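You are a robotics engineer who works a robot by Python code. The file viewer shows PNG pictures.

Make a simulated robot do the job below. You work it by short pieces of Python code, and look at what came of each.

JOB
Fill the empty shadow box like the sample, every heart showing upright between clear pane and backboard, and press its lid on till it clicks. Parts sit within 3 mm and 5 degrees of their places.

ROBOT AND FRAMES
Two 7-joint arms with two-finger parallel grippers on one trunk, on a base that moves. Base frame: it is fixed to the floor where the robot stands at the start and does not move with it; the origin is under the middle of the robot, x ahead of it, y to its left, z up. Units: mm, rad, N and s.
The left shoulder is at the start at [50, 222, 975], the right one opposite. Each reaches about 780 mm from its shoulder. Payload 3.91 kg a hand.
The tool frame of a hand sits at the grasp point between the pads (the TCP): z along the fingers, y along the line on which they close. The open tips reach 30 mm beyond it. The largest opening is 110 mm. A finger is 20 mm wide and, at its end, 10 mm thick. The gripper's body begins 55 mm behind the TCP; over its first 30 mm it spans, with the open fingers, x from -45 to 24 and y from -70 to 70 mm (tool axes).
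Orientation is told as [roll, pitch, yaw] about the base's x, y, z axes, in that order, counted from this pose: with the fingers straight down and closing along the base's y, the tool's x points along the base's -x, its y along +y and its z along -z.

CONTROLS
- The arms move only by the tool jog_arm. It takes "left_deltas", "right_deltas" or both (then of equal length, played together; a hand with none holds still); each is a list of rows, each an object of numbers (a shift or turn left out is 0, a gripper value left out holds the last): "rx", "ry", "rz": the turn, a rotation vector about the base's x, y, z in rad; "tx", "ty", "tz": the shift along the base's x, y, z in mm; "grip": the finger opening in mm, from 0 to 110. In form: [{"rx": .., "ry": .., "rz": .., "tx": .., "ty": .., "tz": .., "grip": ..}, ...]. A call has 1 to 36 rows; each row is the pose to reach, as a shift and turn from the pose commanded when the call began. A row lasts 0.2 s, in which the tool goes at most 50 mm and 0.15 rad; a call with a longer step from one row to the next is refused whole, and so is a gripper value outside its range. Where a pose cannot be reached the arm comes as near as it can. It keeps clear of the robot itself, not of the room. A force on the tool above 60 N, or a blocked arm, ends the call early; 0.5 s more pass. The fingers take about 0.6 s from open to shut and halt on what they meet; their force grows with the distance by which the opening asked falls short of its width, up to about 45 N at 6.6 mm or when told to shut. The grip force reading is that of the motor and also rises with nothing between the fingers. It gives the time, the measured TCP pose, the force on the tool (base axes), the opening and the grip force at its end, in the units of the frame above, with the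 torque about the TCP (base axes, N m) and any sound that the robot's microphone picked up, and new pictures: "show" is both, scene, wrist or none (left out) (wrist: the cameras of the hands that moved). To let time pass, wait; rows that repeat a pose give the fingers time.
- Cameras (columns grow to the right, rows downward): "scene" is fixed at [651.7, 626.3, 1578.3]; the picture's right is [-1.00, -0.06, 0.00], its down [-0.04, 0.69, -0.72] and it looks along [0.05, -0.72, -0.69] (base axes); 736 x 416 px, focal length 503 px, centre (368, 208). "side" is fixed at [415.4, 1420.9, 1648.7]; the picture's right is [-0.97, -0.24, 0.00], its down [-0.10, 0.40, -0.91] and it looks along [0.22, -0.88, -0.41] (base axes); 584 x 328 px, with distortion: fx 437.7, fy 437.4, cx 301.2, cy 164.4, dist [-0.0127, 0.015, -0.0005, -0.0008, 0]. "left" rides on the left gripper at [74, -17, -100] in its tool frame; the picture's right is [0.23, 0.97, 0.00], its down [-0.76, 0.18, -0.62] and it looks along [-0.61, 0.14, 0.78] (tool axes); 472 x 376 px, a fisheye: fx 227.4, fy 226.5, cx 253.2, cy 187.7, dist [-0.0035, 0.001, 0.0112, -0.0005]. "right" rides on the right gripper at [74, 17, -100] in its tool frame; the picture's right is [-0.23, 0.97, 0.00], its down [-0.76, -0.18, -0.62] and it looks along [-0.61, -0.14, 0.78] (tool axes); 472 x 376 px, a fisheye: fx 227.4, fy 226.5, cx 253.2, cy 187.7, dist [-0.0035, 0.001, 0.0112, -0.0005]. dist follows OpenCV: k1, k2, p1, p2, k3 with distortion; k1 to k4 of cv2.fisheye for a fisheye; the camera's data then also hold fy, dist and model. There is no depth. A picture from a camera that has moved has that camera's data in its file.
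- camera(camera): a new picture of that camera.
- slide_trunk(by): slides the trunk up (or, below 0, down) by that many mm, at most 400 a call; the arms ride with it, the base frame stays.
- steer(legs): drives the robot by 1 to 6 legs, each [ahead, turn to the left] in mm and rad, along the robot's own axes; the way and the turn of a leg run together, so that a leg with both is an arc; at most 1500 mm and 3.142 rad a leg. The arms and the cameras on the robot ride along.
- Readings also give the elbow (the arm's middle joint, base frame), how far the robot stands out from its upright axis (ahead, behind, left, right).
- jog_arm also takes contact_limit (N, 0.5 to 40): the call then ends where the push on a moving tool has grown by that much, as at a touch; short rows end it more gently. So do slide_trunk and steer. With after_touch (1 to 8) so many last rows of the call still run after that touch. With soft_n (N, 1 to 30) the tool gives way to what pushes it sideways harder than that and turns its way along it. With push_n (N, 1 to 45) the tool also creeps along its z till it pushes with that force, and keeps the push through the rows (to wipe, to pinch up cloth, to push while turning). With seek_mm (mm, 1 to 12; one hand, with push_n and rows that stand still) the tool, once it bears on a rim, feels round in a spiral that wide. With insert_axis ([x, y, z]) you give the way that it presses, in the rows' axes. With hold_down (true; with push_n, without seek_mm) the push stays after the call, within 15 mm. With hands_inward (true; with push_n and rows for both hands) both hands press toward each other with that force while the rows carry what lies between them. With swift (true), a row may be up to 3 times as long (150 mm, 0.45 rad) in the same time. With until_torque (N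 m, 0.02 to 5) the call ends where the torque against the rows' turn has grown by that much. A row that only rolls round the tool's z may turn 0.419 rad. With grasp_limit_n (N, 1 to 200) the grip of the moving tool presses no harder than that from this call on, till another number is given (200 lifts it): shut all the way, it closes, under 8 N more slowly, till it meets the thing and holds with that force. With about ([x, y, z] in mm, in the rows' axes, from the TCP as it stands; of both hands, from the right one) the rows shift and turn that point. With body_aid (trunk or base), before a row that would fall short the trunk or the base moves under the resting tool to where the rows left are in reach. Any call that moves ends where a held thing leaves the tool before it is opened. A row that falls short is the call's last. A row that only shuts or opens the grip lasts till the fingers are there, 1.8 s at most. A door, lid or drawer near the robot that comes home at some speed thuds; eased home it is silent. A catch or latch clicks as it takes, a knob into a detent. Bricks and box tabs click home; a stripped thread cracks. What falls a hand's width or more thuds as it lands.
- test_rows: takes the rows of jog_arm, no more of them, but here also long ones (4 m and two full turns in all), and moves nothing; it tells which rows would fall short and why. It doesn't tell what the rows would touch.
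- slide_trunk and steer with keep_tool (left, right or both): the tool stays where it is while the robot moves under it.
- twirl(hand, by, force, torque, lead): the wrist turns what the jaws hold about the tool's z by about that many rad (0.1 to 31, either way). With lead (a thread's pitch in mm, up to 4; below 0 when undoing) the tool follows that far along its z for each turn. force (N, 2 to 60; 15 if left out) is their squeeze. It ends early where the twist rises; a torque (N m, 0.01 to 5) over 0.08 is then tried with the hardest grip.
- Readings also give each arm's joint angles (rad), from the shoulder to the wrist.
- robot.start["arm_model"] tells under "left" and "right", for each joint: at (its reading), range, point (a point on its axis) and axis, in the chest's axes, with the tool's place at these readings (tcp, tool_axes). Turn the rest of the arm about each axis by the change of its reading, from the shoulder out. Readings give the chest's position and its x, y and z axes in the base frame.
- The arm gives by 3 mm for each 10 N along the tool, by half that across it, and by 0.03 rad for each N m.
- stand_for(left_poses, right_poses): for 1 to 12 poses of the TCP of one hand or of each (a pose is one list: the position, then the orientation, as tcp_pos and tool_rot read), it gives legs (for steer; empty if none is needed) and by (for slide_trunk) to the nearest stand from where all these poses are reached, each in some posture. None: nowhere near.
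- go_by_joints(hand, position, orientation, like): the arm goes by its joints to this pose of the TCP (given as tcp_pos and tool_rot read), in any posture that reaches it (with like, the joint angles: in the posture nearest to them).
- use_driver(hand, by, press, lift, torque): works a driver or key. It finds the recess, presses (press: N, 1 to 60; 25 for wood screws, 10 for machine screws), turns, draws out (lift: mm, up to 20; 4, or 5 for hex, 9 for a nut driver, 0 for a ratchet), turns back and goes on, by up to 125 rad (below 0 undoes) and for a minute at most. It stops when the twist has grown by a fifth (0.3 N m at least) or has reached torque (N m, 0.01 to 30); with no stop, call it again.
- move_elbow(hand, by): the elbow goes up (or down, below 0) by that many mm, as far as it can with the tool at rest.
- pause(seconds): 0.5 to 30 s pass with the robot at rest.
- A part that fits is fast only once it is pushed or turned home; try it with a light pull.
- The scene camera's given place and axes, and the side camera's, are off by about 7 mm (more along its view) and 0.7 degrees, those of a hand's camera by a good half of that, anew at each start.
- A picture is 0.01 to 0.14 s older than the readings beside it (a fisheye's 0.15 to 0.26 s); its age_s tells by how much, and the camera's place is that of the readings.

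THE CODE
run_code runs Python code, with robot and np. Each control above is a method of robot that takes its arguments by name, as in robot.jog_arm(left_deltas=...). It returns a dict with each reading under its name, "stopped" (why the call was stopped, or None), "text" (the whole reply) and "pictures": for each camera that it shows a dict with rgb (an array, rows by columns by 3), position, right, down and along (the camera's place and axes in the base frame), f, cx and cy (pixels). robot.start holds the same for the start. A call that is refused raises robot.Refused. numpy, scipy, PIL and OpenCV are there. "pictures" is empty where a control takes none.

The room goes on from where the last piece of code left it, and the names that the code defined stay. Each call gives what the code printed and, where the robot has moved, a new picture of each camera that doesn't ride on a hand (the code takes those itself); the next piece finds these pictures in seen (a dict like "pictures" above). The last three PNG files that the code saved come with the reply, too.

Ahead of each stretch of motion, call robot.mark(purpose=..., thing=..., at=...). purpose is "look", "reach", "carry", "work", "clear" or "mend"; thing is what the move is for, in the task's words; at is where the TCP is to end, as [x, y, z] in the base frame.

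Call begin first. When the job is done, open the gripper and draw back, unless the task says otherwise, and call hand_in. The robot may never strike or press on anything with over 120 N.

Request:
begin()

```text
The code runs in /workdir/runs/start0.
time_s: 0.0
left_tcp_pos: [402.4, 35.5, 1157.3]
left_tool_rot: [0.0, 0.0, 0.001]
left_ft_force: [0.0, -0.3, -0.7]
left_wrist_torque: [0.0, 0.01, -0.04]
left_finger_gap: 110.0
left_gripper_force: 0.2
left_joint angles: [2.496, 0.077, -1.822, 0.899, 2.421, -2.011, 0.901]
left_elbow: [233.3, 226.7, 1210.5]
right_tcp_pos: [368.5, -263.7, 1150.1]
right_tool_rot: [0.0, 0.0, 0.0]
right_ft_force: [0.1, 0.1, 0.1]
right_wrist_torque: [0.01, 0.04, 0.02]
right_finger_gap: 109.6
right_gripper_force: 0.1
right_joint angles: [-0.283, 2.545, 0.805, 1.326, -0.674, 1.963, -2.642]
right_elbow: [135.4, -377.3, 1219.0]
trunk travel left (down, up): [-217.0, 265.0]
robot x, y, heading: [-1.5, -0.1, 0.003]
stands out: [450.0, 293.0, 296.0, 452.0]
chest position: [-0.1, -1.2, 976.0]
chest axes: [[1.0, 0.0, 0.0], [0.0, 1.0, 0.0], [0.0, 0.0, 1.0]]
at 0 s; pictures: scene, side
```

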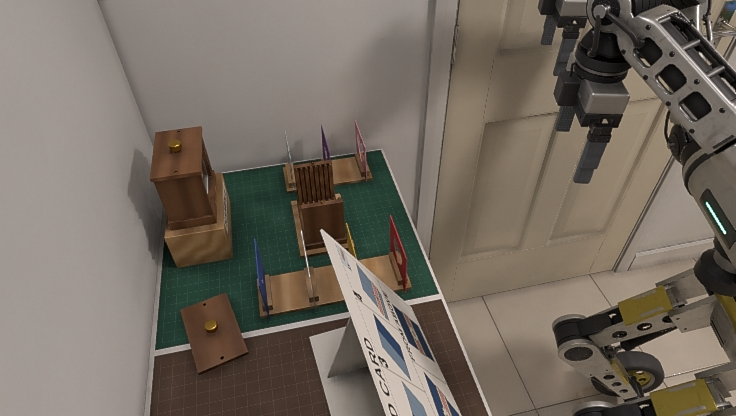

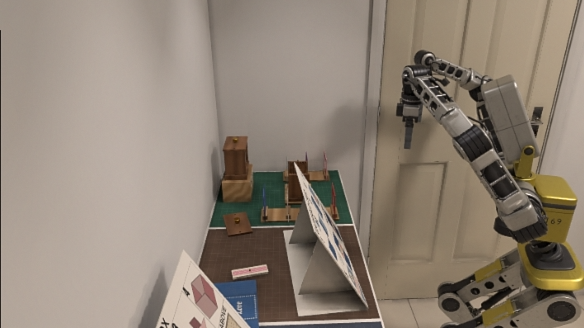

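```python
from PIL import Image
import cv2
print(robot.start.keys())
P={}
for c in ['scene','side','left','right']:
    r=robot.camera(camera=c); P[c]=r['pictures'][c]
    print(c,{k:(v if k!='rgb' else v.shape) for k,v in P[c].items()})
def save(img,name,s=1,box=None):
    a=np.asarray(img)
    if box: a=a[box[1]:box[3],box[0]:box[2]]
    a=cv2.resize(a,None,fx=s,fy=s,interpolation=cv2.INTER_CUBIC)
    Image.fromarray(a).save(name)
save(P['scene']['rgb'],'a.png',4,(140,100,450,390))
save(P['left']['rgb'],'l.png',2.5)
save(P['right']['rgb'],'r.png',2.5)
print(robot.start['arm_model'])
```

```text
dict_keys(['stopped', 'text', 'time_s', 'left_tcp_pos', 'left_tool_rot', 'left_ft_force', 'left_wrist_torque', 'left_finger_gap', 'left_gripper_force', 'left_joint angles', 'left_elbow', 'right_tcp_pos', 'right_tool_rot', 'right_ft_force', 'right_wrist_torque', 'right_finger_gap', 'right_gripper_force', 'right_joint angles', 'right_elbow', 'trunk travel left (down, up)', 'robot x, y, heading', 'stands out', 'chest position', 'chest axes', 'pictures', 'arm_model'])
scene {'position': array([ 651.7,  626.3, 1578.3]), 'right': array([-0.998 , -0.0633,  0.    ]), 'down': array([-0.0439,  0.6912, -0.7213]), 'along': array([ 0.0457, -0.7199, -0.6926]), 'f': 502.6, 'cx': 368.0, 'cy': 208.0, 'age_s': 0.104, 'rgb': (416, 736, 3)}
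side {'position': array([ 415.4, 1420.9, 1648.7]), 'right': array([-0.9706, -0.2406,  0.    ]), 'down': array([-0.0998,  0.4024, -0.91  ]), 'along': array([ 0.2189, -0.8833, -0.4146]), 'f': 437.7, 'cx': 301.2, 'cy': 164.4, 'fy': 437.4, 'dist': array([-0.0127,  0.015 , -0.0005, -0.0008,  0.    ]), 'model': 'radial', 'age_s': 0.064, 'rgb': (328, 584, 3)}
left {'position': array([ 327.9,   17.4, 1257.6]), 'right': array([-2.278e-01,  9.737e-01,  6.000e-04]), 'down': array([0.761 , 0.1776, 0.624 ]), 'along': array([ 0.6075,  0.1426, -0.7814]), 'f': 227.4, 'cx': 253.2, 'cy': 187.7, 'fy': 226.5, 'dist': array([-0.0035,  0.001 ,  0.0112, -0.0005]), 'model': 'fisheye', 'age_s': 0.243, 'rgb': (376, 472, 3)}
right {'position': array([ 294. , -245.3, 1251.1]), 'right': array([0.2269, 0.9739, 0.0013]), 'down': array([ 0.7611, -0.1782,  0.6236]), 'along': array([ 0.6076, -0.1405, -0.7817]), 'f': 227.4, 'cx': 253.2, 'cy': 187.7, 'fy': 226.5, 'dist': array([-0.0035,  0.001 ,  0.0112, -0.0005]), 'model': 'fisheye', 'age_s': 0.174, 'rgb': (376, 472, 3)}
{'left': {'at': [2.49652, 0.07645, -1.8216, 0.89972, 2.4206, -2.0101, 0.89972], 'range': [[-1.15192, 2.96706], [-0.40143, 2.56563], [-2.56563, 2.56563], [0.03491, 2.51327], [-2.86234, 2.86234], [-2.00713, 2.00713], [-3.00197, 3.00197]], 'point': [[50.0, 157.8, 0.0], [50.0, 222.2, 0.0], [103.5, 229.1, 71.1], [233.3, 225.6, 235.3], [291.5, 173.5, 288.1], [401.7, 34.7, 371.3], [401.7, 34.7, 316.3]], 'axis': [[0.0, -1.0, 0.0], [-0.7991, 0.0, 0.6012], [-0.5994, -0.0763, -0.7968], [0.7627, 0.2475, -0.5975], [-0.5629, 0.7089, -0.4249], [-0.7831, -0.6219, -0.0001], [0.0002, -0.0004, 1.0]], 'slides': [False, False, False, False, False, False, False], 'tcp': [401.7, 34.7, 181.3], 'tool_axes': [[-1.0, -0.0001, 0.0002], [-0.0001, 1.0, 0.0004], [-0.0002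, 0.0004, -1.0]]}, 'right': {'at': [-0.28239, 2.54382, 0.80512, 1.32575, -0.673, 1.96384, -2.64278], 'range': [[-1.15192, 2.96706], [-0.40143, 2.56563], [-2.56563, 2.56563], [0.03491, 2.51327], [-2.86234, 2.86234], [-2.00713, 2.00713], [-3.00197, 3.00197]], 'point': [[50.0, -157.8, 0.0], [50.0, -222.2, 0.0], [70.6, -272.5, 70.9], [134.1, -377.8, 240.2], [209.6, -350.9, 290.0], [368.5, -264.5, 365.0], [368.5, -264.5, 310.0]], 'axis': [[0.0, -1.0, 0.0], [-0.9604, 0.0, 0.2786], [0.2303, -0.5628, 0.7939], [-0.5836, 0.5729, 0.5754], [0.8113, 0.4415, 0.3832], [-0.4779, 0.8784, -0.0003], [0.0004, -0.0001, -1.0]], 'slides': [False, False, False, False, False, False, False], 'tcp': [368.5, -264.5, 175.0], 'tool_axes': [[-1.0, 0.0006, -0.0004], [0.0006, 1.0, -0.0001], [0.0004, -0.0001, -1.0]]}}
at 0 s; pictures: a.png, l.png, r.png
```

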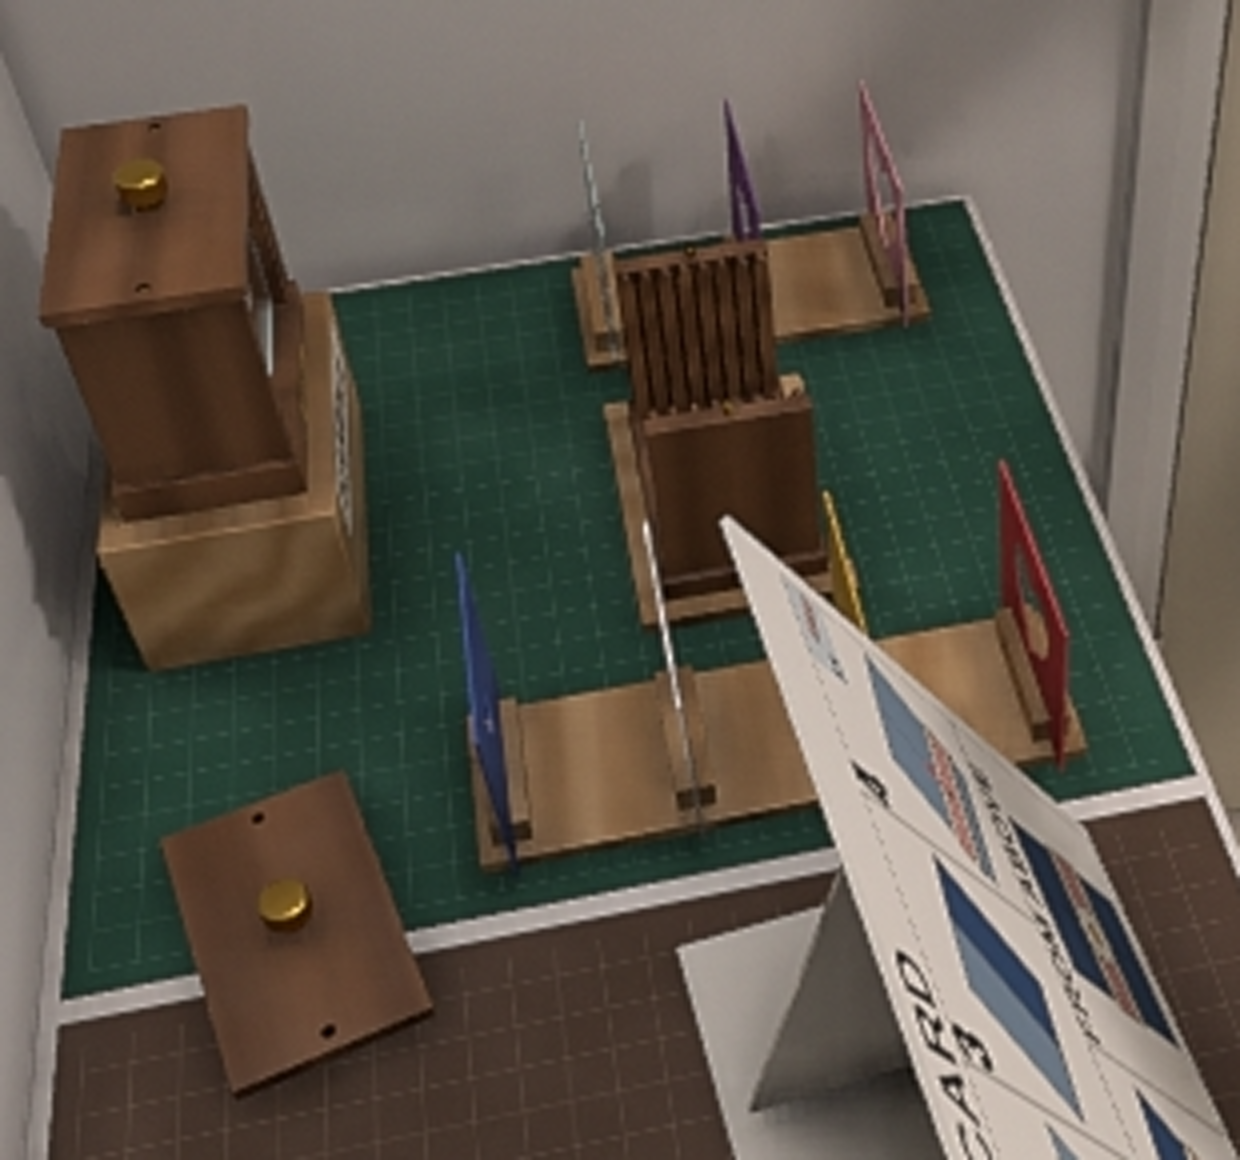

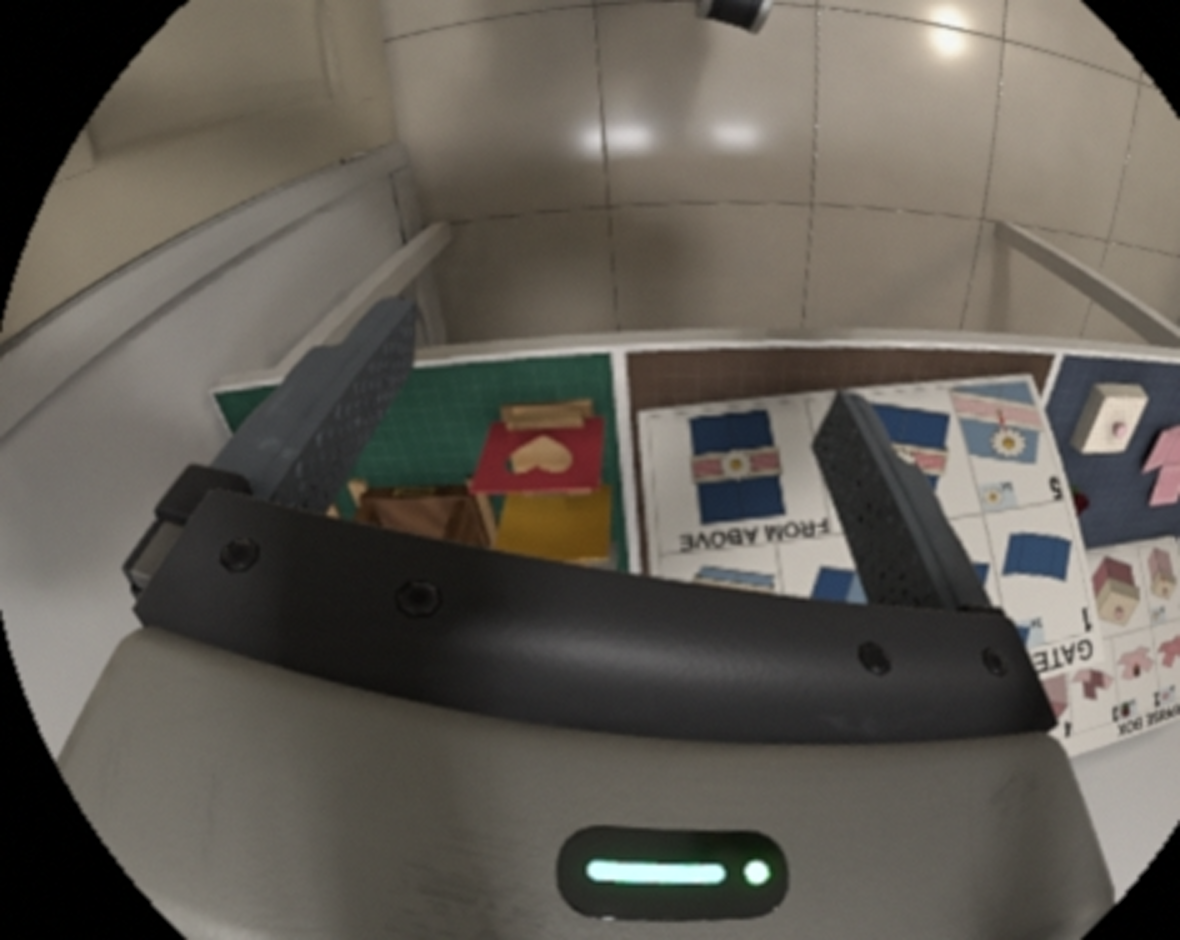

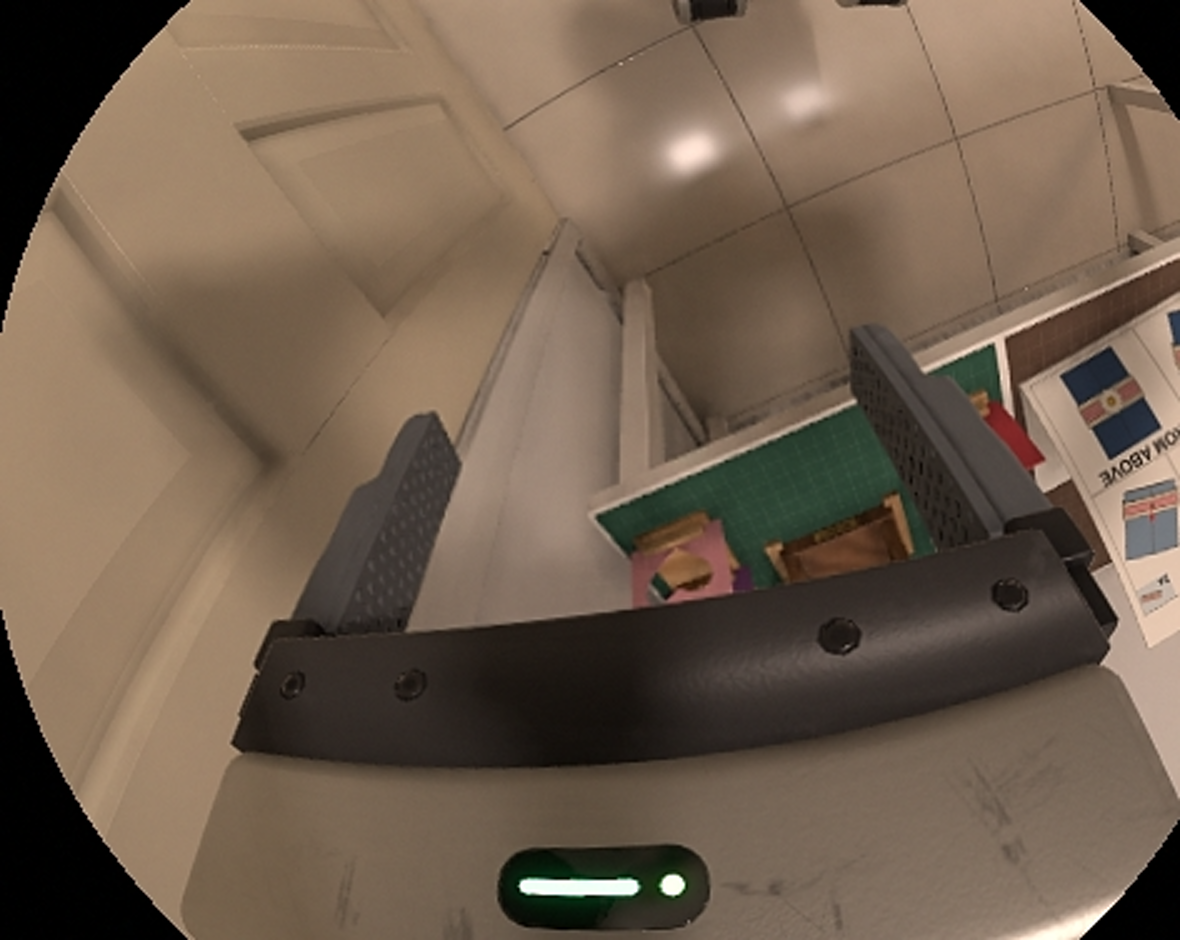

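```python
from scipy.spatial.transform import Rotation as Rot
from scipy.optimize import least_squares
np.set_printoptions(precision=3,suppress=True,linewidth=150)
def camR(p):
    R=np.array([p['right'],p['down'],p['along']],float)
    u,s,vt=np.linalg.svd(R); return u@vt
def KD(p):
    return np.array([[p['f'],0,p['cx']],[0,p.get('fy',p['f']),p['cy']],[0,0,1.]]), np.array(p.get('dist',np.zeros(5)),float)
def proj(p,X):
    X=np.atleast_2d(np.array(X,float)); c=(X-p['position'])@camR(p).T
    K,D=KD(p)
    if p.get('model')=='fisheye':
        r=np.hypot(c[:,0],c[:,1])+1e-12; th=np.arctan2(r,c[:,2])
        td=th*(1+D[0]*th**2+D[1]*th**4+D[2]*th**6+D[3]*th**8)
        return np.c_[K[0,0]*td*c[:,0]/r+K[0,2],K[1,1]*td*c[:,1]/r+K[1,2]]
    return cv2.projectPoints(c,np.zeros(3),np.zeros(3),K,D)[0].reshape(-1,2)
def ray(p,uv):
    K,D=KD(p)
    if p.get('model')=='fisheye':
        x=(uv[0]-K[0,2])/K[0,0]; y=(uv[1]-K[1,2])/K[1,1]; td=np.hypot(x,y)+1e-12; th=td
        for i in range(20):
            th-=(th*(1+D[0]*th**2+D[1]*th**4+D[2]*th**6+D[3]*th**8)-td)/(1+3*D[0]*th**2+5*D[1]*th**4+7*D[2]*th**6+9*D[3]*th**8)
        v=np.array([np.sin(th)*x/td,np.sin(th)*y/td,np.cos(th)])
    else:
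        n=cv2.undistortPoints(np.array([[uv]],float),K,D).ravel(); v=np.array([n[0],n[1],1]); v/=np.linalg.norm(v)
    return v@camR(p)
def onplane(p,uv,val,ax=2):
    d=ray(p,uv); return p['position']+d*(val-p['position'][ax])/d[ax]
def tri(obs):
    A=np.zeros((3,3));b=np.zeros(3)
    for p,uv in obs:
        d=ray(p,uv); M=np.eye(3)-np.outer(d,d); A+=M; b+=M@p['position']
    X=np.linalg.solve(A,b)
    return X,[np.round(proj(p,X)[0]-uv,1) for p,uv in obs]
def avgpic(c,n=8):
    ps=[robot.camera(camera=c)['pictures'][c] for i in range(n)]
    p=dict(ps[-1]); p['rgbf']=np.mean([q['rgb'].astype(np.float32) for q in ps],0); p['rgb']=np.clip(p['rgbf']+.5,0,255).astype(np.uint8); return p
def view(p,name,box,s,gamma=0.75,pts=None,lines=None,step=10):
    a=p['rgb'] if isinstance(p,dict) else p
    a=a[box[1]:box[3],box[0]:box[2]]
    a=cv2.resize(a,None,fx=s,fy=s,interpolation=cv2.INTER_CUBIC)
    a=(255*(a/255.)**gamma).astype(np.uint8)
    f=lambda u,v:(int(round((u-box[0]+.5)*s-.5)),int(round((v-box[1]+.5)*s-.5)))
    for u in range((box[0]//step+1)*step,box[2],step):
        x=f(u,0)[0]; cv2.line(a,(x,0),(x,8),(255,255,0),1); cv2.putText(a,str(u),(x-12,20),0,.4,(255,255,0),1)
    for v in range((box[1]//step+1)*step,box[3],step):
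        y=f(0,v)[1]; cv2.line(a,(0,y),(8,y),(255,255,0),1); cv2.putText(a,str(v),(10,y+4),0,.4,(255,255,0),1)
    if pts is not None:
        for u,v in pts: cv2.drawMarker(a,f(u,v),(0,255,255),cv2.MARKER_CROSS,9,1)
    if lines is not None:
        for L in lines:
            cv2.polylines(a,[np.array([f(*q) for q in L],np.int32)],False,(0,255,255),1,cv2.LINE_AA)
    Image.fromarray(a).save(name)
S0=avgpic('scene'); D0=avgpic('side'); L0=avgpic('left'); R0=avgpic('right')
print(np.abs(S0['rgbf']-P['scene']['rgb']).mean())
view(D0,'a.png',(200,120,380,330),6)
view(S0,'b.png',(270,110,390,260),8)
view(S0,'c.png',(240,200,450,330),6)
```

```text
0.64679056
at 0 s; pictures: a.png, b.png, c.png
```

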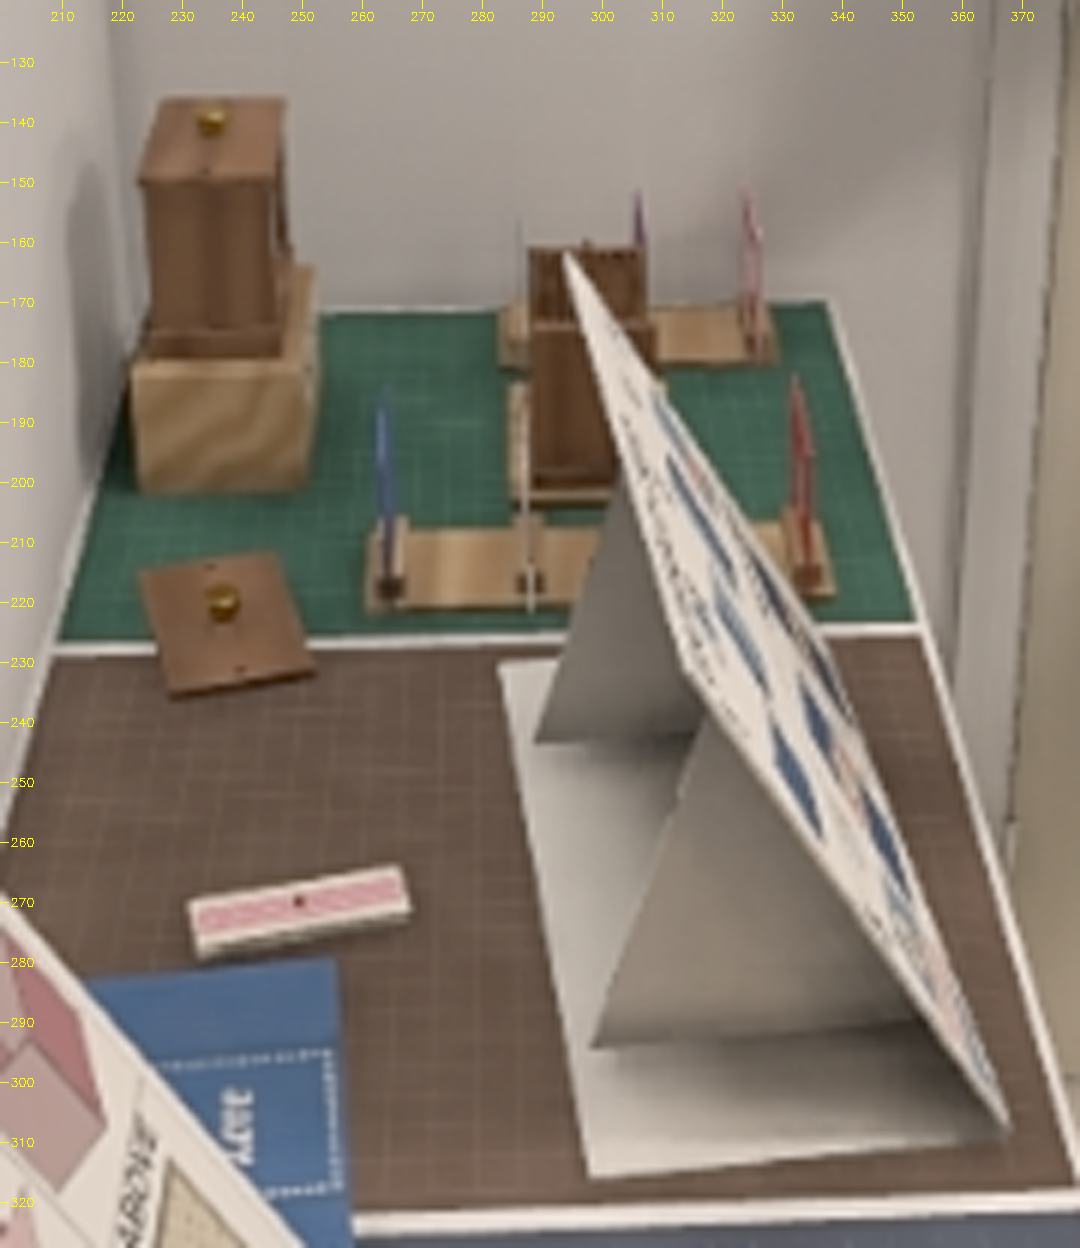

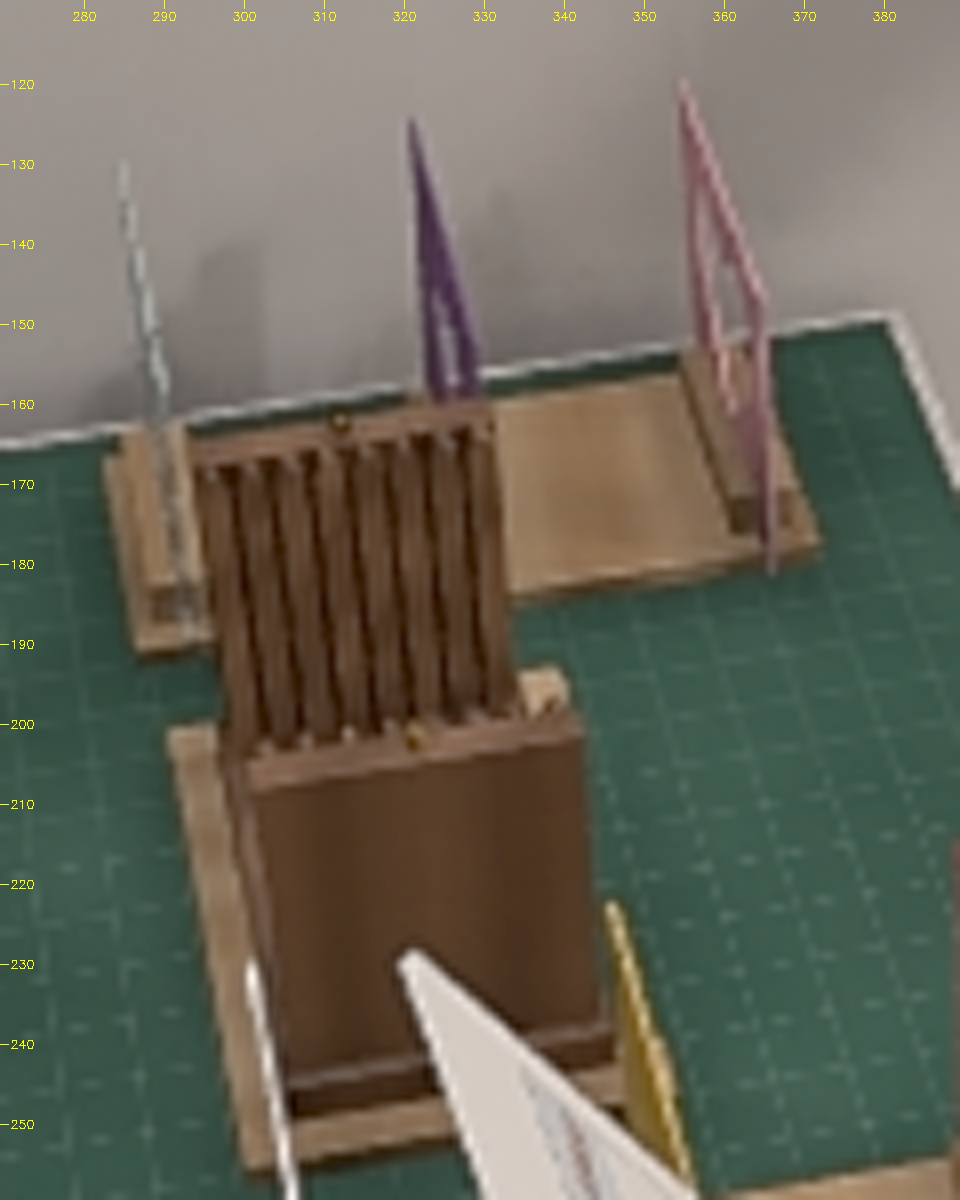

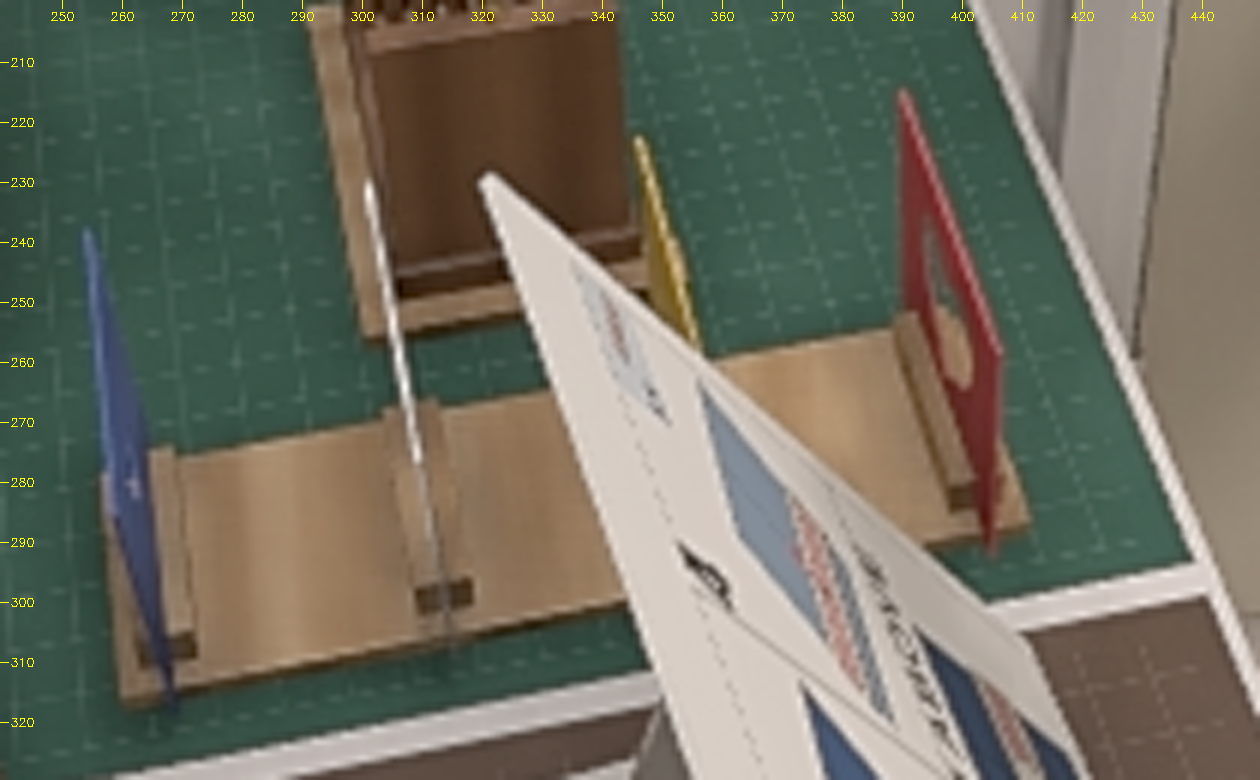

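```python
q=lambda x,y,s=2.5:((x+.5)/s-.5,(y+.5)/s-.5)
T={'table corner':[(S0,(381,149)),(D0,(337.7,169.7)),(L0,q(215,391)),(R0,q(590,511))],
'pink far top':[(S0,(355,119.5)),(D0,(323.8,150.5))],
'purple far top':[(S0,(321,124)),(D0,(306,151.3))],
'red far top':[(S0,(390.3,214.5)),(D0,(332.2,181.5)),(L0,q(472,489))],
'red near top':[(S0,(406,258)),(L0,q(602,487)),(R0,q(1045,459))],
'red near bot':[(S0,(404.8,292)),(L0,q(604,419))],
'lid knob':[(S0,(211,324.5)),(D0,(236.7,219))],
'sample knob':[(S0,(174.7,144)),(D0,(235,139))],
'card top':[(S0,(320.5,229)),(D0,(294,162))],
'blue far top':[(S0,(254,237.7)),(D0,(263.7,184))],
'pin far':[(S0,(312,162)),(D0,(297.5,160.5))],
'box near back top':[(S0,(301,208)),(D0,(288,175))],
'mat corner':[(S0,(438.5,293)),(D0,(352,223)),(L0,q(612,354)),(R0,q(994,346))],
}
for k,o in T.items(): print(k,*tri(o))
view(L0,'a.png',(120,130,270,240),8)
view(R0,'b.png',(230,140,430,260),6)
view(S0,'c.png',(140,120,250,280),7)
```

```text
table corner [ 686.147 -386.879  799.375] [array([-1.2,  3.6]), array([ 1. , -1.3]), array([-0.5,  1.6]), array([-0.8, -0.9])]
pink far top [ 756.634 -417.287  871.701] [array([-2.6,  1.2]), array([ 1.4, -0.5])]
purple far top [ 840.411 -410.592  860.715] [array([-2.2,  0.8]), array([ 1.2, -0.3])]
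red far top [654.709 -48.383 905.462] [array([-1.3,  3.5]), array([ 1., -1.]), array([-1.3,  0.6])]
red near top [621.764  58.498 915.757] [array([0.2, 0.3]), array([-0.9,  2. ]), array([ 0. , -1.7])]
red near bot [618.579  56.613 816.599] [array([0.3, 0.4]), array([-0.3,  0.3])]
lid knob [972.158 137.422 798.481] [array([-3.1,  0.2]), array([1.5, 0.2])]
sample knob [1068.685 -117.91  1008.206] [array([-2. , -0.3]), array([0.9, 0.3])]
card top [ 757.107  125.041 1047.628] [array([-2.9,  0.7]), array([ 1.3, -0.2])]
blue far top [911.833  -2.561 881.57 ] [array([-2.6,  0.3]), array([1.3, 0.1])]
pin far [ 830.441 -210.451  900.731] [array([-2.4,  0.6]), array([ 1.2, -0.2])]
box near back top [832.435 -69.842 898.531] [array([-2.9,  0.6]), array([ 1.4, -0.1])]
mat corner [560.719  52.552 802.962] [array([-2.9,  3.6]), array([ 0.9, -2.4]), array([0.2, 1.7]), array([-1.1, -3.1])]
at 0 s; pictures: a.png, b.png, c.png
```

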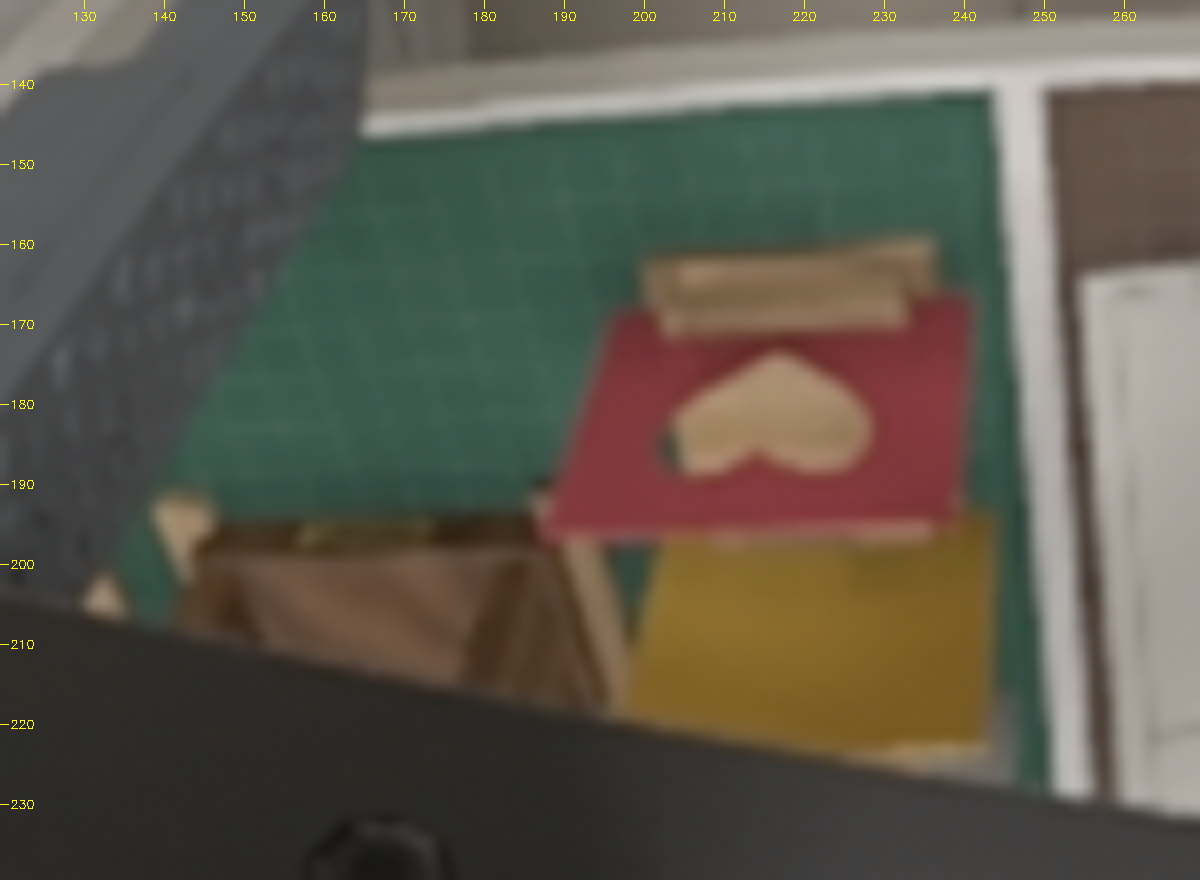

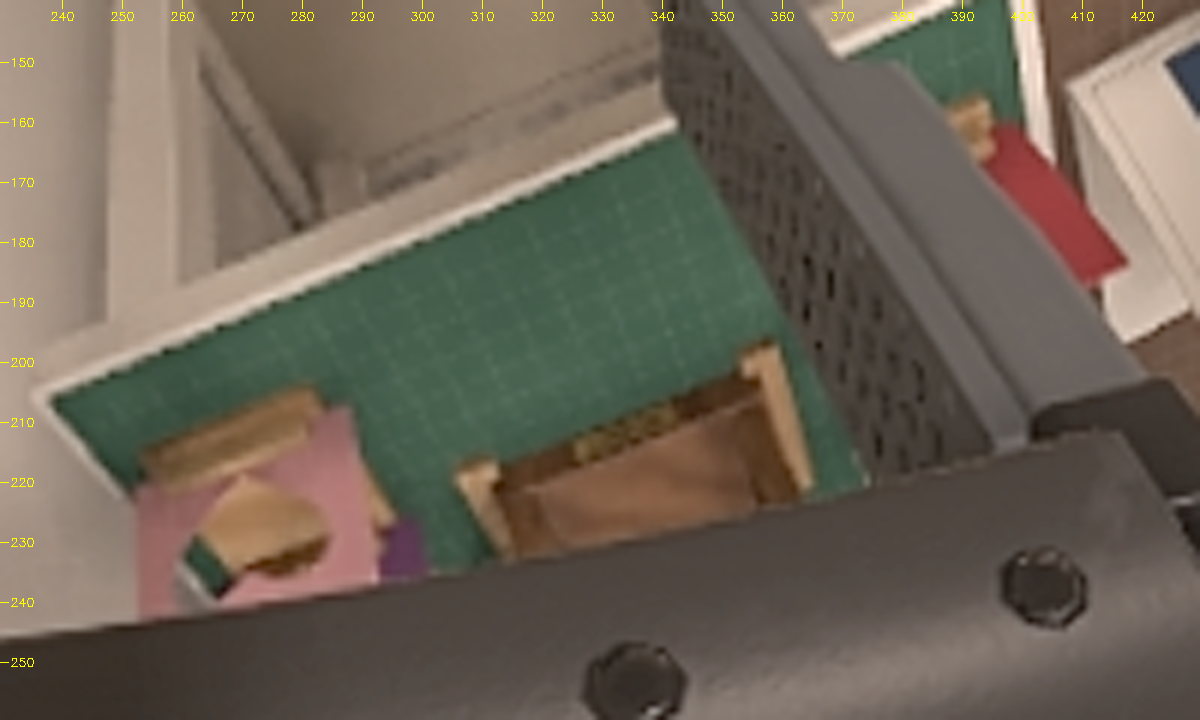

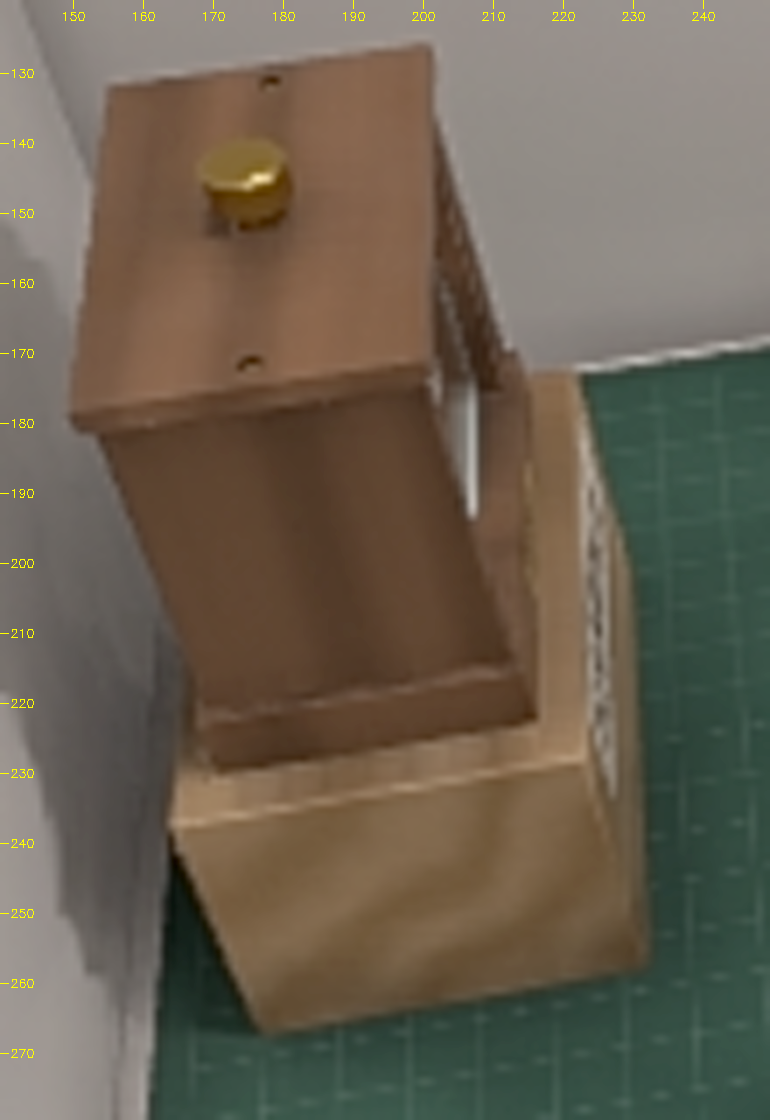

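```python
def adj(p,d):
    q_=dict(p); R=camR(p); Rn=R@Rot.from_rotvec(d[3:6]).as_matrix().T
    q_['position']=p['position']+d[:3]; q_['right'],q_['down'],q_['along']=Rn; return q_
cams0={'S':S0,'D':D0,'L':L0,'R':R0}
O={ # name:(ztag, obs)
'matFR':('t',{'S':(379.7,150.2),'D':(337.3,170.2),'L':q(219,393),'R':(237.5,205.8)}),
'matFL':('t',{'S':(438.5,293),'D':(352,223),'L':(243.7,141),'R':q(994,346)}),
'mat2FR':('t',{'S':(441,298.7),'D':(353,225.5),'L':(250,140.5),'R':q(1004,342)}),
'matBL':('t',{'S':(155.2,349.5),'D':(209,226.3)}),
'pedFL':('t',{'S':(232.3,258),'D':(250.8,201.3)}),
'pedBL':('t',{'S':(176.8,267.5),'D':(222.8,201.7)}),
'cardbaseB':('t',{'S':(309.3,336.7),'D':(282.7,230)}),
'rack2BL':('t',{'S':(260,318),'D':(260.7,222)}),
'rack2FL':('r',{'S':(411,286.5),'D':(338.7,218.3),'L':(236.3,159.8),'R':(394.2,156)}),
'rack1FL':('r',{'S':(372,177),'D':(329.3,179.3),'R':(282,204.5)}),
'pinkRT':('s',{'S':(355,119.5),'D':(323.8,150.5)}),
'pinkLT':('s',{'S':(365,147.5)}),
'pinkLB':('r',{'S':(366,181.3),'R':(288.3,207.3)}),
'pinkRB':('r',{'R':(252.3,220.7)}),
'purpRT':('s',{'S':(321,124),'D':(306,151.3)}),
'clearRT':('s',{'S':(284.7,129.5)}),
'clearLT':('s',{'S':(289.7,158.5)}),
'redRT':('s',{'S':(390.3,214.5),'D':(332.2,181.5),'L':(187.3,196.3)}),
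'redLT':('s',{'S':(406,258),'L':(238.7,194.5),'R':(417.7,183.3)}),
'redLB':('r',{'S':(404.8,292),'L':(241.3,166.5),'R':(399.5,160.5)}),
'yelRT':('s',{'S':(346,222.3)}),
'yelLT':('s',{'L':(242.8,223.3)}),
'whiteRT':('s',{'S':(301,229.7)}),
'whiteLT':('s',{'S':(309.5,276)}),
'blueRT':('s',{'S':(254,237.7),'D':(263.7,184)}),
'blueLT':('s',{'S':(258.3,285)}),
'lidknob':(None,{'S':(211,324.5),'D':(236.7,219)}),
'sampleknob':(None,{'S':(174.5,143.3),'D':(235,139)}),
'cardtop':(None,{'S':(320.5,229),'D':(294,162)}),
'cardbot':('t',{'L':(254.3,163.8),'R':(407.3,154)}),
'pinR':('p',{'S':(312,162),'D':(297.5,160.5)}),
'pinL':('p',{'S':(321.4,201.3)}),
'boxBLT':(None,{'S':(301,208),'D':(288,175)}),
'jigFR':(None,{'S':(339.3,192.7),'L':(138.5,192),'R':(305.5,218.5)}),
}
names=list(O); tags=['t','r','s','p']; z0=dict(t=800,r=806,s=906,p=920)
X0=np.array([tri([(cams0[c],uv) for c,uv in O[n][1].items()])[0] if O[n][0] is None else onplane(cams0[list(O[n][1])[0]],list(O[n][1].values())[0],z0[O[n][0]]) for n in names])
def res(x):
    r=[];cs={}
    for i,c in enumerate('SDLR'):
        d=x[6*i:6*i+6]; cs[c]=adj(cams0[c],d); k=1 if c in 'SD' else .55
        r+=list(d[:3]/(5*k))+list(d[3:]/(.008*k))
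    X=x[28:].reshape(-1,3)
    for n,Xi in zip(names,X):
        for c,uv in O[n][1].items(): r+=list((proj(cs[c],Xi)[0]-uv)/.5)
        if O[n][0]: r.append((Xi[2]-x[24+tags.index(O[n][0])])/.7)
    return np.array(r)
s=least_squares(res,np.r_[np.zeros(24),800,806,906,920,X0.ravel()],x_scale='jac',loss='soft_l1')
print(s.cost,s.x[:24].reshape(4,6),s.x[24:28])
XX=dict(zip(names,s.x[28:].reshape(-1,3)))
d=XX['matFL']-XX['matFR']; yaw0=np.arctan2(-d[0],d[1]); d=XX['matBL']-XX['matFL']; print(np.degrees(yaw0),np.degrees(np.arctan2(d[1],d[0])))
Rz=lambda a:Rot.from_euler('z',a).as_matrix()
for n in names: print(n,XX[n].round(1),(Rz(-yaw0)@XX[n]).round(1))
dS,dD,dL,dR=s.x[:24].reshape(4,6)
Sa=adj(S0,dS);Da=adj(D0,dD);La=adj(L0,dL);Ra=adj(R0,dR)
for n,c,uv in [('door floor',Sa,(446,302)),('door floor',Sa,(612,270)),('skirt',Sa,(620,272)),('skirt',Sa,(690,258)),('frame',Ra,q(568,218)),('leg',Ra,q(650,281)),('legL',La,q(450,224))]:
    X=onplane(c,uv,0); print(n,X.round(),(Rz(-yaw0)@X).round())
```

```text
24.617616650954602 [[ 3.68   1.494  1.909  0.007 -0.006 -0.004]
 [ 0.905 -2.406 -2.889 -0.006  0.001 -0.001]
 [ 0.572  2.028  1.362 -0.002 -0.007  0.004]
 [-2.218 -1.641 -1.078 -0.006  0.005  0.002]] [801.115 809.429 908.661 925.885]
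16.471590987711373 16.544914072811363
matFR [ 690.4 -382.7  800.8] [ 553.6 -562.8  800.8]
matFL [561.9  51.9 801.2] [ 553.6 -109.5  801.2]
mat2FR [557.5  64.9 801.1] [553.  -95.8 801.1]
matBL [1055.   198.4  801.1] [1068.  -108.9  801.1]
pedFL [973.5 -12.1 801.1] [ 930.1 -287.6  801.1]
pedBL [1078.1   18.1  801.1] [1039.  -288.3  801.1]
cardbaseB [792.3 158.7 801.2] [804.8 -72.5 801.2]
rack2BL [887.  125.3 801.1] [ 886.1 -131.3  801.1]
rack2FL [612.   45.  808.9] [ 599.6 -130.3  808.9]
rack1FL [ 704.3 -266.6  809.5] [ 599.8 -455.4  809.5]
pinkRT [ 748.8 -355.1  908.6] [ 617.4 -552.8  908.6]
pinkLT [ 718.7 -249.8  908.7] [ 618.4 -443.3  908.7]
pinkLB [ 717.6 -251.2  809.5] [ 616.9 -444.4  809.5]
pinkRB [ 747.  -357.1  809.4] [ 615.  -554.3  809.4]
purpRT [ 825.8 -333.   908.6] [ 697.5 -553.5  908.6]
clearRT [ 906.4 -307.8  908.7] [ 781.9 -552.1  908.7]
clearLT [ 876.8 -203.3  908.7] [ 783.2 -443.6  908.7]
redRT [657.8 -45.4 909. ] [ 618.  -230.1  909. ]
redLT [627.5  59.9 908.6] [ 618.7 -120.5  908.6]
redLB [625.5  60.2 809.9] [ 616.9 -119.6  809.9]
yelRT [739.5 -20.5 908.7] [ 703.4 -229.4  908.7]
yelLT [712.3  85.4 908.7] [ 707.2 -120.   908.7]
whiteRT [820.4   2.7 908.7] [ 787.5 -230.   908.7]
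whiteLT [789.5 108.2 908.7] [ 787.8 -120.1  908.7]
blueRT [902.4  27.2 908.6] [ 873.1 -229.8  908.6]
blueLT [871.7 131.5 908.7] [ 873.2 -121.1  908.7]
lidknob [965.1 155.3 819.6] [ 969.5 -124.7  819.6]
sampleknob [1053.8  -85.9 1030.3] [ 986.2 -381.2 1030.3]
cardtop [ 755.2  142.2 1061.6] [ 764.6  -77.8 1061.6]
cardbot [616.3  90.2 801.2] [616.6 -88.2 801.2]
pinR [ 823.2 -172.9  925.9] [ 740.4 -399.2  925.9]
pinL [789.  -56.7 925.9] [ 740.5 -278.1  925.9]
boxBLT [826.4 -42.1 920.4] [ 780.6 -274.7  920.4]
jigFR [ 775.1 -209.5  808.5] [ 683.9 -420.7  808.5]
door floor [ 438. -500.    0.] [ 278. -603.    0.]
door floor [-229. -690.    0.] [-416. -596.    0.]
skirt [-258. -681.    0.] [-441. -580.    0.]
skirt [-563. -770.    0.] [-758. -579.    0.]
frame [ 534. -458.    0.] [ 382. -590.    0.]
leg [ 724. -315.    0.] [ 605. -508.    0.]
legL [ 713. -322.    0.] [ 592. -511.    0.]
at 0 s; pictures: none, as the robot has not moved
```

```python
yaw0=np.radians(16.5)
W=lambda u,v,z:Rz(yaw0)@np.array([u,v,z],float)
TT=lambda X:np.asarray(X,float)@Rz(yaw0)
AM=robot.start['arm_model']
def fk(h,qj):
    m=AM[h]; R=np.eye(3); t=np.zeros(3); pts=[]
    for i in range(7):
        p=np.array(m['point'][i]); a=np.array(m['axis'][i]); a=a/np.linalg.norm(a)
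        pts.append(R@p+t)
        Ri=Rot.from_rotvec(a*(qj[i]-m['at'][i])).as_matrix()
        t=R@(p-Ri@p)+t; R=R@Ri
    return R@np.array(m['tcp'])+t, R@np.array(m['tool_axes']).T, np.array(pts)
RD=np.diag([-1.,1,-1])
def toolR(rpy): return Rot.from_euler('xyz',rpy).as_matrix()@RD
def rpyof(R): return Rot.from_matrix(R@RD).as_euler('xyz')
def ik(h,pos,R,q0,wreg=3):
    lo,hi=np.array(AM[h]['range']).T
    def f(x):
        p,Rt,pts=fk(h,x); return np.r_[p-pos,200*Rot.from_matrix(Rt@R.T).as_rotvec(),wreg*(x-q0)]
    s=least_squares(f,np.clip(q0,lo+1e-3,hi-1e-3),bounds=(lo,hi)); return s.x,np.linalg.norm(s.fun[:6])
def simpath(h,q0,wps,stand):
    # wps in table frame (u,v,z,yawdeg); stand=(u,v,z,heading)
    qq=np.array(q0); Rs=Rz(stand[3])
    for nm,w in wps:
        p0,R0_,_=fk(h,qq); p1=Rs.T@(np.array(w[:3])-stand[:3]); R1=Rs.T@toolR([0,0,np.radians(w[3])])
        rv=Rot.from_matrix(R1@R0_.T).as_rotvec(); em=0
        for t in np.linspace(0,1,13)[1:]:
            qq,e=ik(h,p0+(p1-p0)*t,Rot.from_rotvec(rv*t).as_matrix()@R0_,qq); em=max(em,e)
        print(nm,qq.round(2),round(em,1),round(e,1),'elbow',(Rs@fk(h,qq)[2][3]+stand[:3]).round())
    return qq
q0=robot.start['right_joint angles']
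for yw in (90,-90):
    print(yw)
    simpath('right',q0,[('up',(669,-314,1150,0)),('clear',(782,-470,930,yw)),('clearup',(782,-470,1060,yw)),('box',(710,-320,1060,yw)),('boxdn',(710,-320,950,yw)),('pink',(617,-470,930,yw)),('pinkup',(617,-470,1060,yw)),('red',(618,-175,930,yw)),('redup',(618,-175,1060,yw)),('blue',(873,-175,930,yw)),('blueup',(873,-175,1060,yw))],np.array([300,-50,1220,0]))
print(tri([(Sa,(574,347)),(Da,(481,262))]))
view(D0,'a.png',(380,30,584,328),4,step=20)
view(S0,'b.png',(520,150,736,416),4,step=20)
```

```text
90
up [-0.44  2.26  0.6   2.03 -0.99  1.35 -2.4 ] 0.0 0.0 elbow [ 450. -494. 1393.]
clear [-1.04  2.57 -0.19  1.4  -2.86 -0.58 -2.4 ] 84.2 56.0 elbow [ 574. -437. 1328.]
clearup [-0.74  2.57 -0.32  1.4  -2.86 -0.87 -2.38] 82.8 82.8 elbow [ 530. -440. 1389.]
box [-0.46  2.57 -0.2   2.14 -2.86 -0.28 -2.32] 106.0 106.0 elbow [ 477. -438. 1434.]
boxdn [-0.81  2.57 -0.07  2.07 -2.86 -0.06 -2.35] 78.3 78.3 elbow [ 544. -435. 1377.]
pink [-0.74  2.57 -0.48  2.03 -2.86 -0.2  -2.58] 22.8 22.8 elbow [ 528. -442. 1389.]
pinkup [-0.3   2.57 -0.71  2.07 -2.86 -0.47 -2.69] 76.6 76.6 elbow [ 437. -445. 1447.]
red [-1.15  2.57  0.73  2.3  -1.79  0.84 -3.  ] 26.6 25.4 elbow [ 591. -423. 1311.]
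redup [-1.15  2.48  1.26  2.34 -1.44  1.35 -3.  ] 30.1 30.1 elbow [ 578. -439. 1315.]
blue [-1.15  2.57  0.65  1.86 -2.01  0.53 -3.  ] 134.5 134.5 elbow [ 591. -424. 1310.]
blueup [-1.15  2.57  1.    1.85 -1.82  0.96 -3.  ] 134.2 134.2 elbow [ 591. -420. 1315.]
-90
up [-0.44  2.26  0.6   2.03 -0.99  1.35 -2.4 ] 0.0 0.0 elbow [ 450. -494. 1393.]
clear [-1.13  2.35  0.38  1.33 -0.93  0.88 -1.46] 0.0 0.0 elbow [ 552. -479. 1294.]
clearup [-0.79  2.33  0.35  1.39 -0.91  1.16 -1.46] 0.0 0.0 elbow [ 513. -483. 1354.]
box [-0.61  2.49  0.35  1.94 -0.95  0.96 -0.95] 0.0 0.0 elbow [ 503. -447. 1407.]
boxdn [-0.9   2.57  0.3   1.91 -1.11  0.66 -0.84] 0.0 0.0 elbow [ 560. -429. 1361.]
pink [-0.55  2.19 -0.25  2.01 -1.29  0.6  -1.17] 0.0 0.0 elbow [ 455. -517. 1354.]
pinkup [-0.06  2.3  -0.36  2.07 -1.    0.94 -1.38] 0.0 0.0 elbow [ 380. -498. 1412.]
red [-1.15  2.57  0.74  2.25 -1.66  0.84 -0.02] 20.6 20.6 elbow [ 591. -423. 1311.]
redup [-0.88  2.54  0.96  2.26 -1.22  1.11 -0.18] 0.0 0.0 elbow [ 553. -428. 1373.]
blue [-1.15  2.57  0.74  1.64 -1.23  0.71 -0.75] 106.5 106.5 elbow [ 591. -423. 1311.]
blueup [-1.15  2.57  1.05  1.49 -1.21  1.12 -0.79] 67.3 67.3 elbow [ 591. -420. 1316.]
(array([178.08 ,  35.657, 657.005]), [array([ 43.1, -10.8]), array([-24.8,   6.5])])
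at 0 s; pictures: a.png, b.png
```

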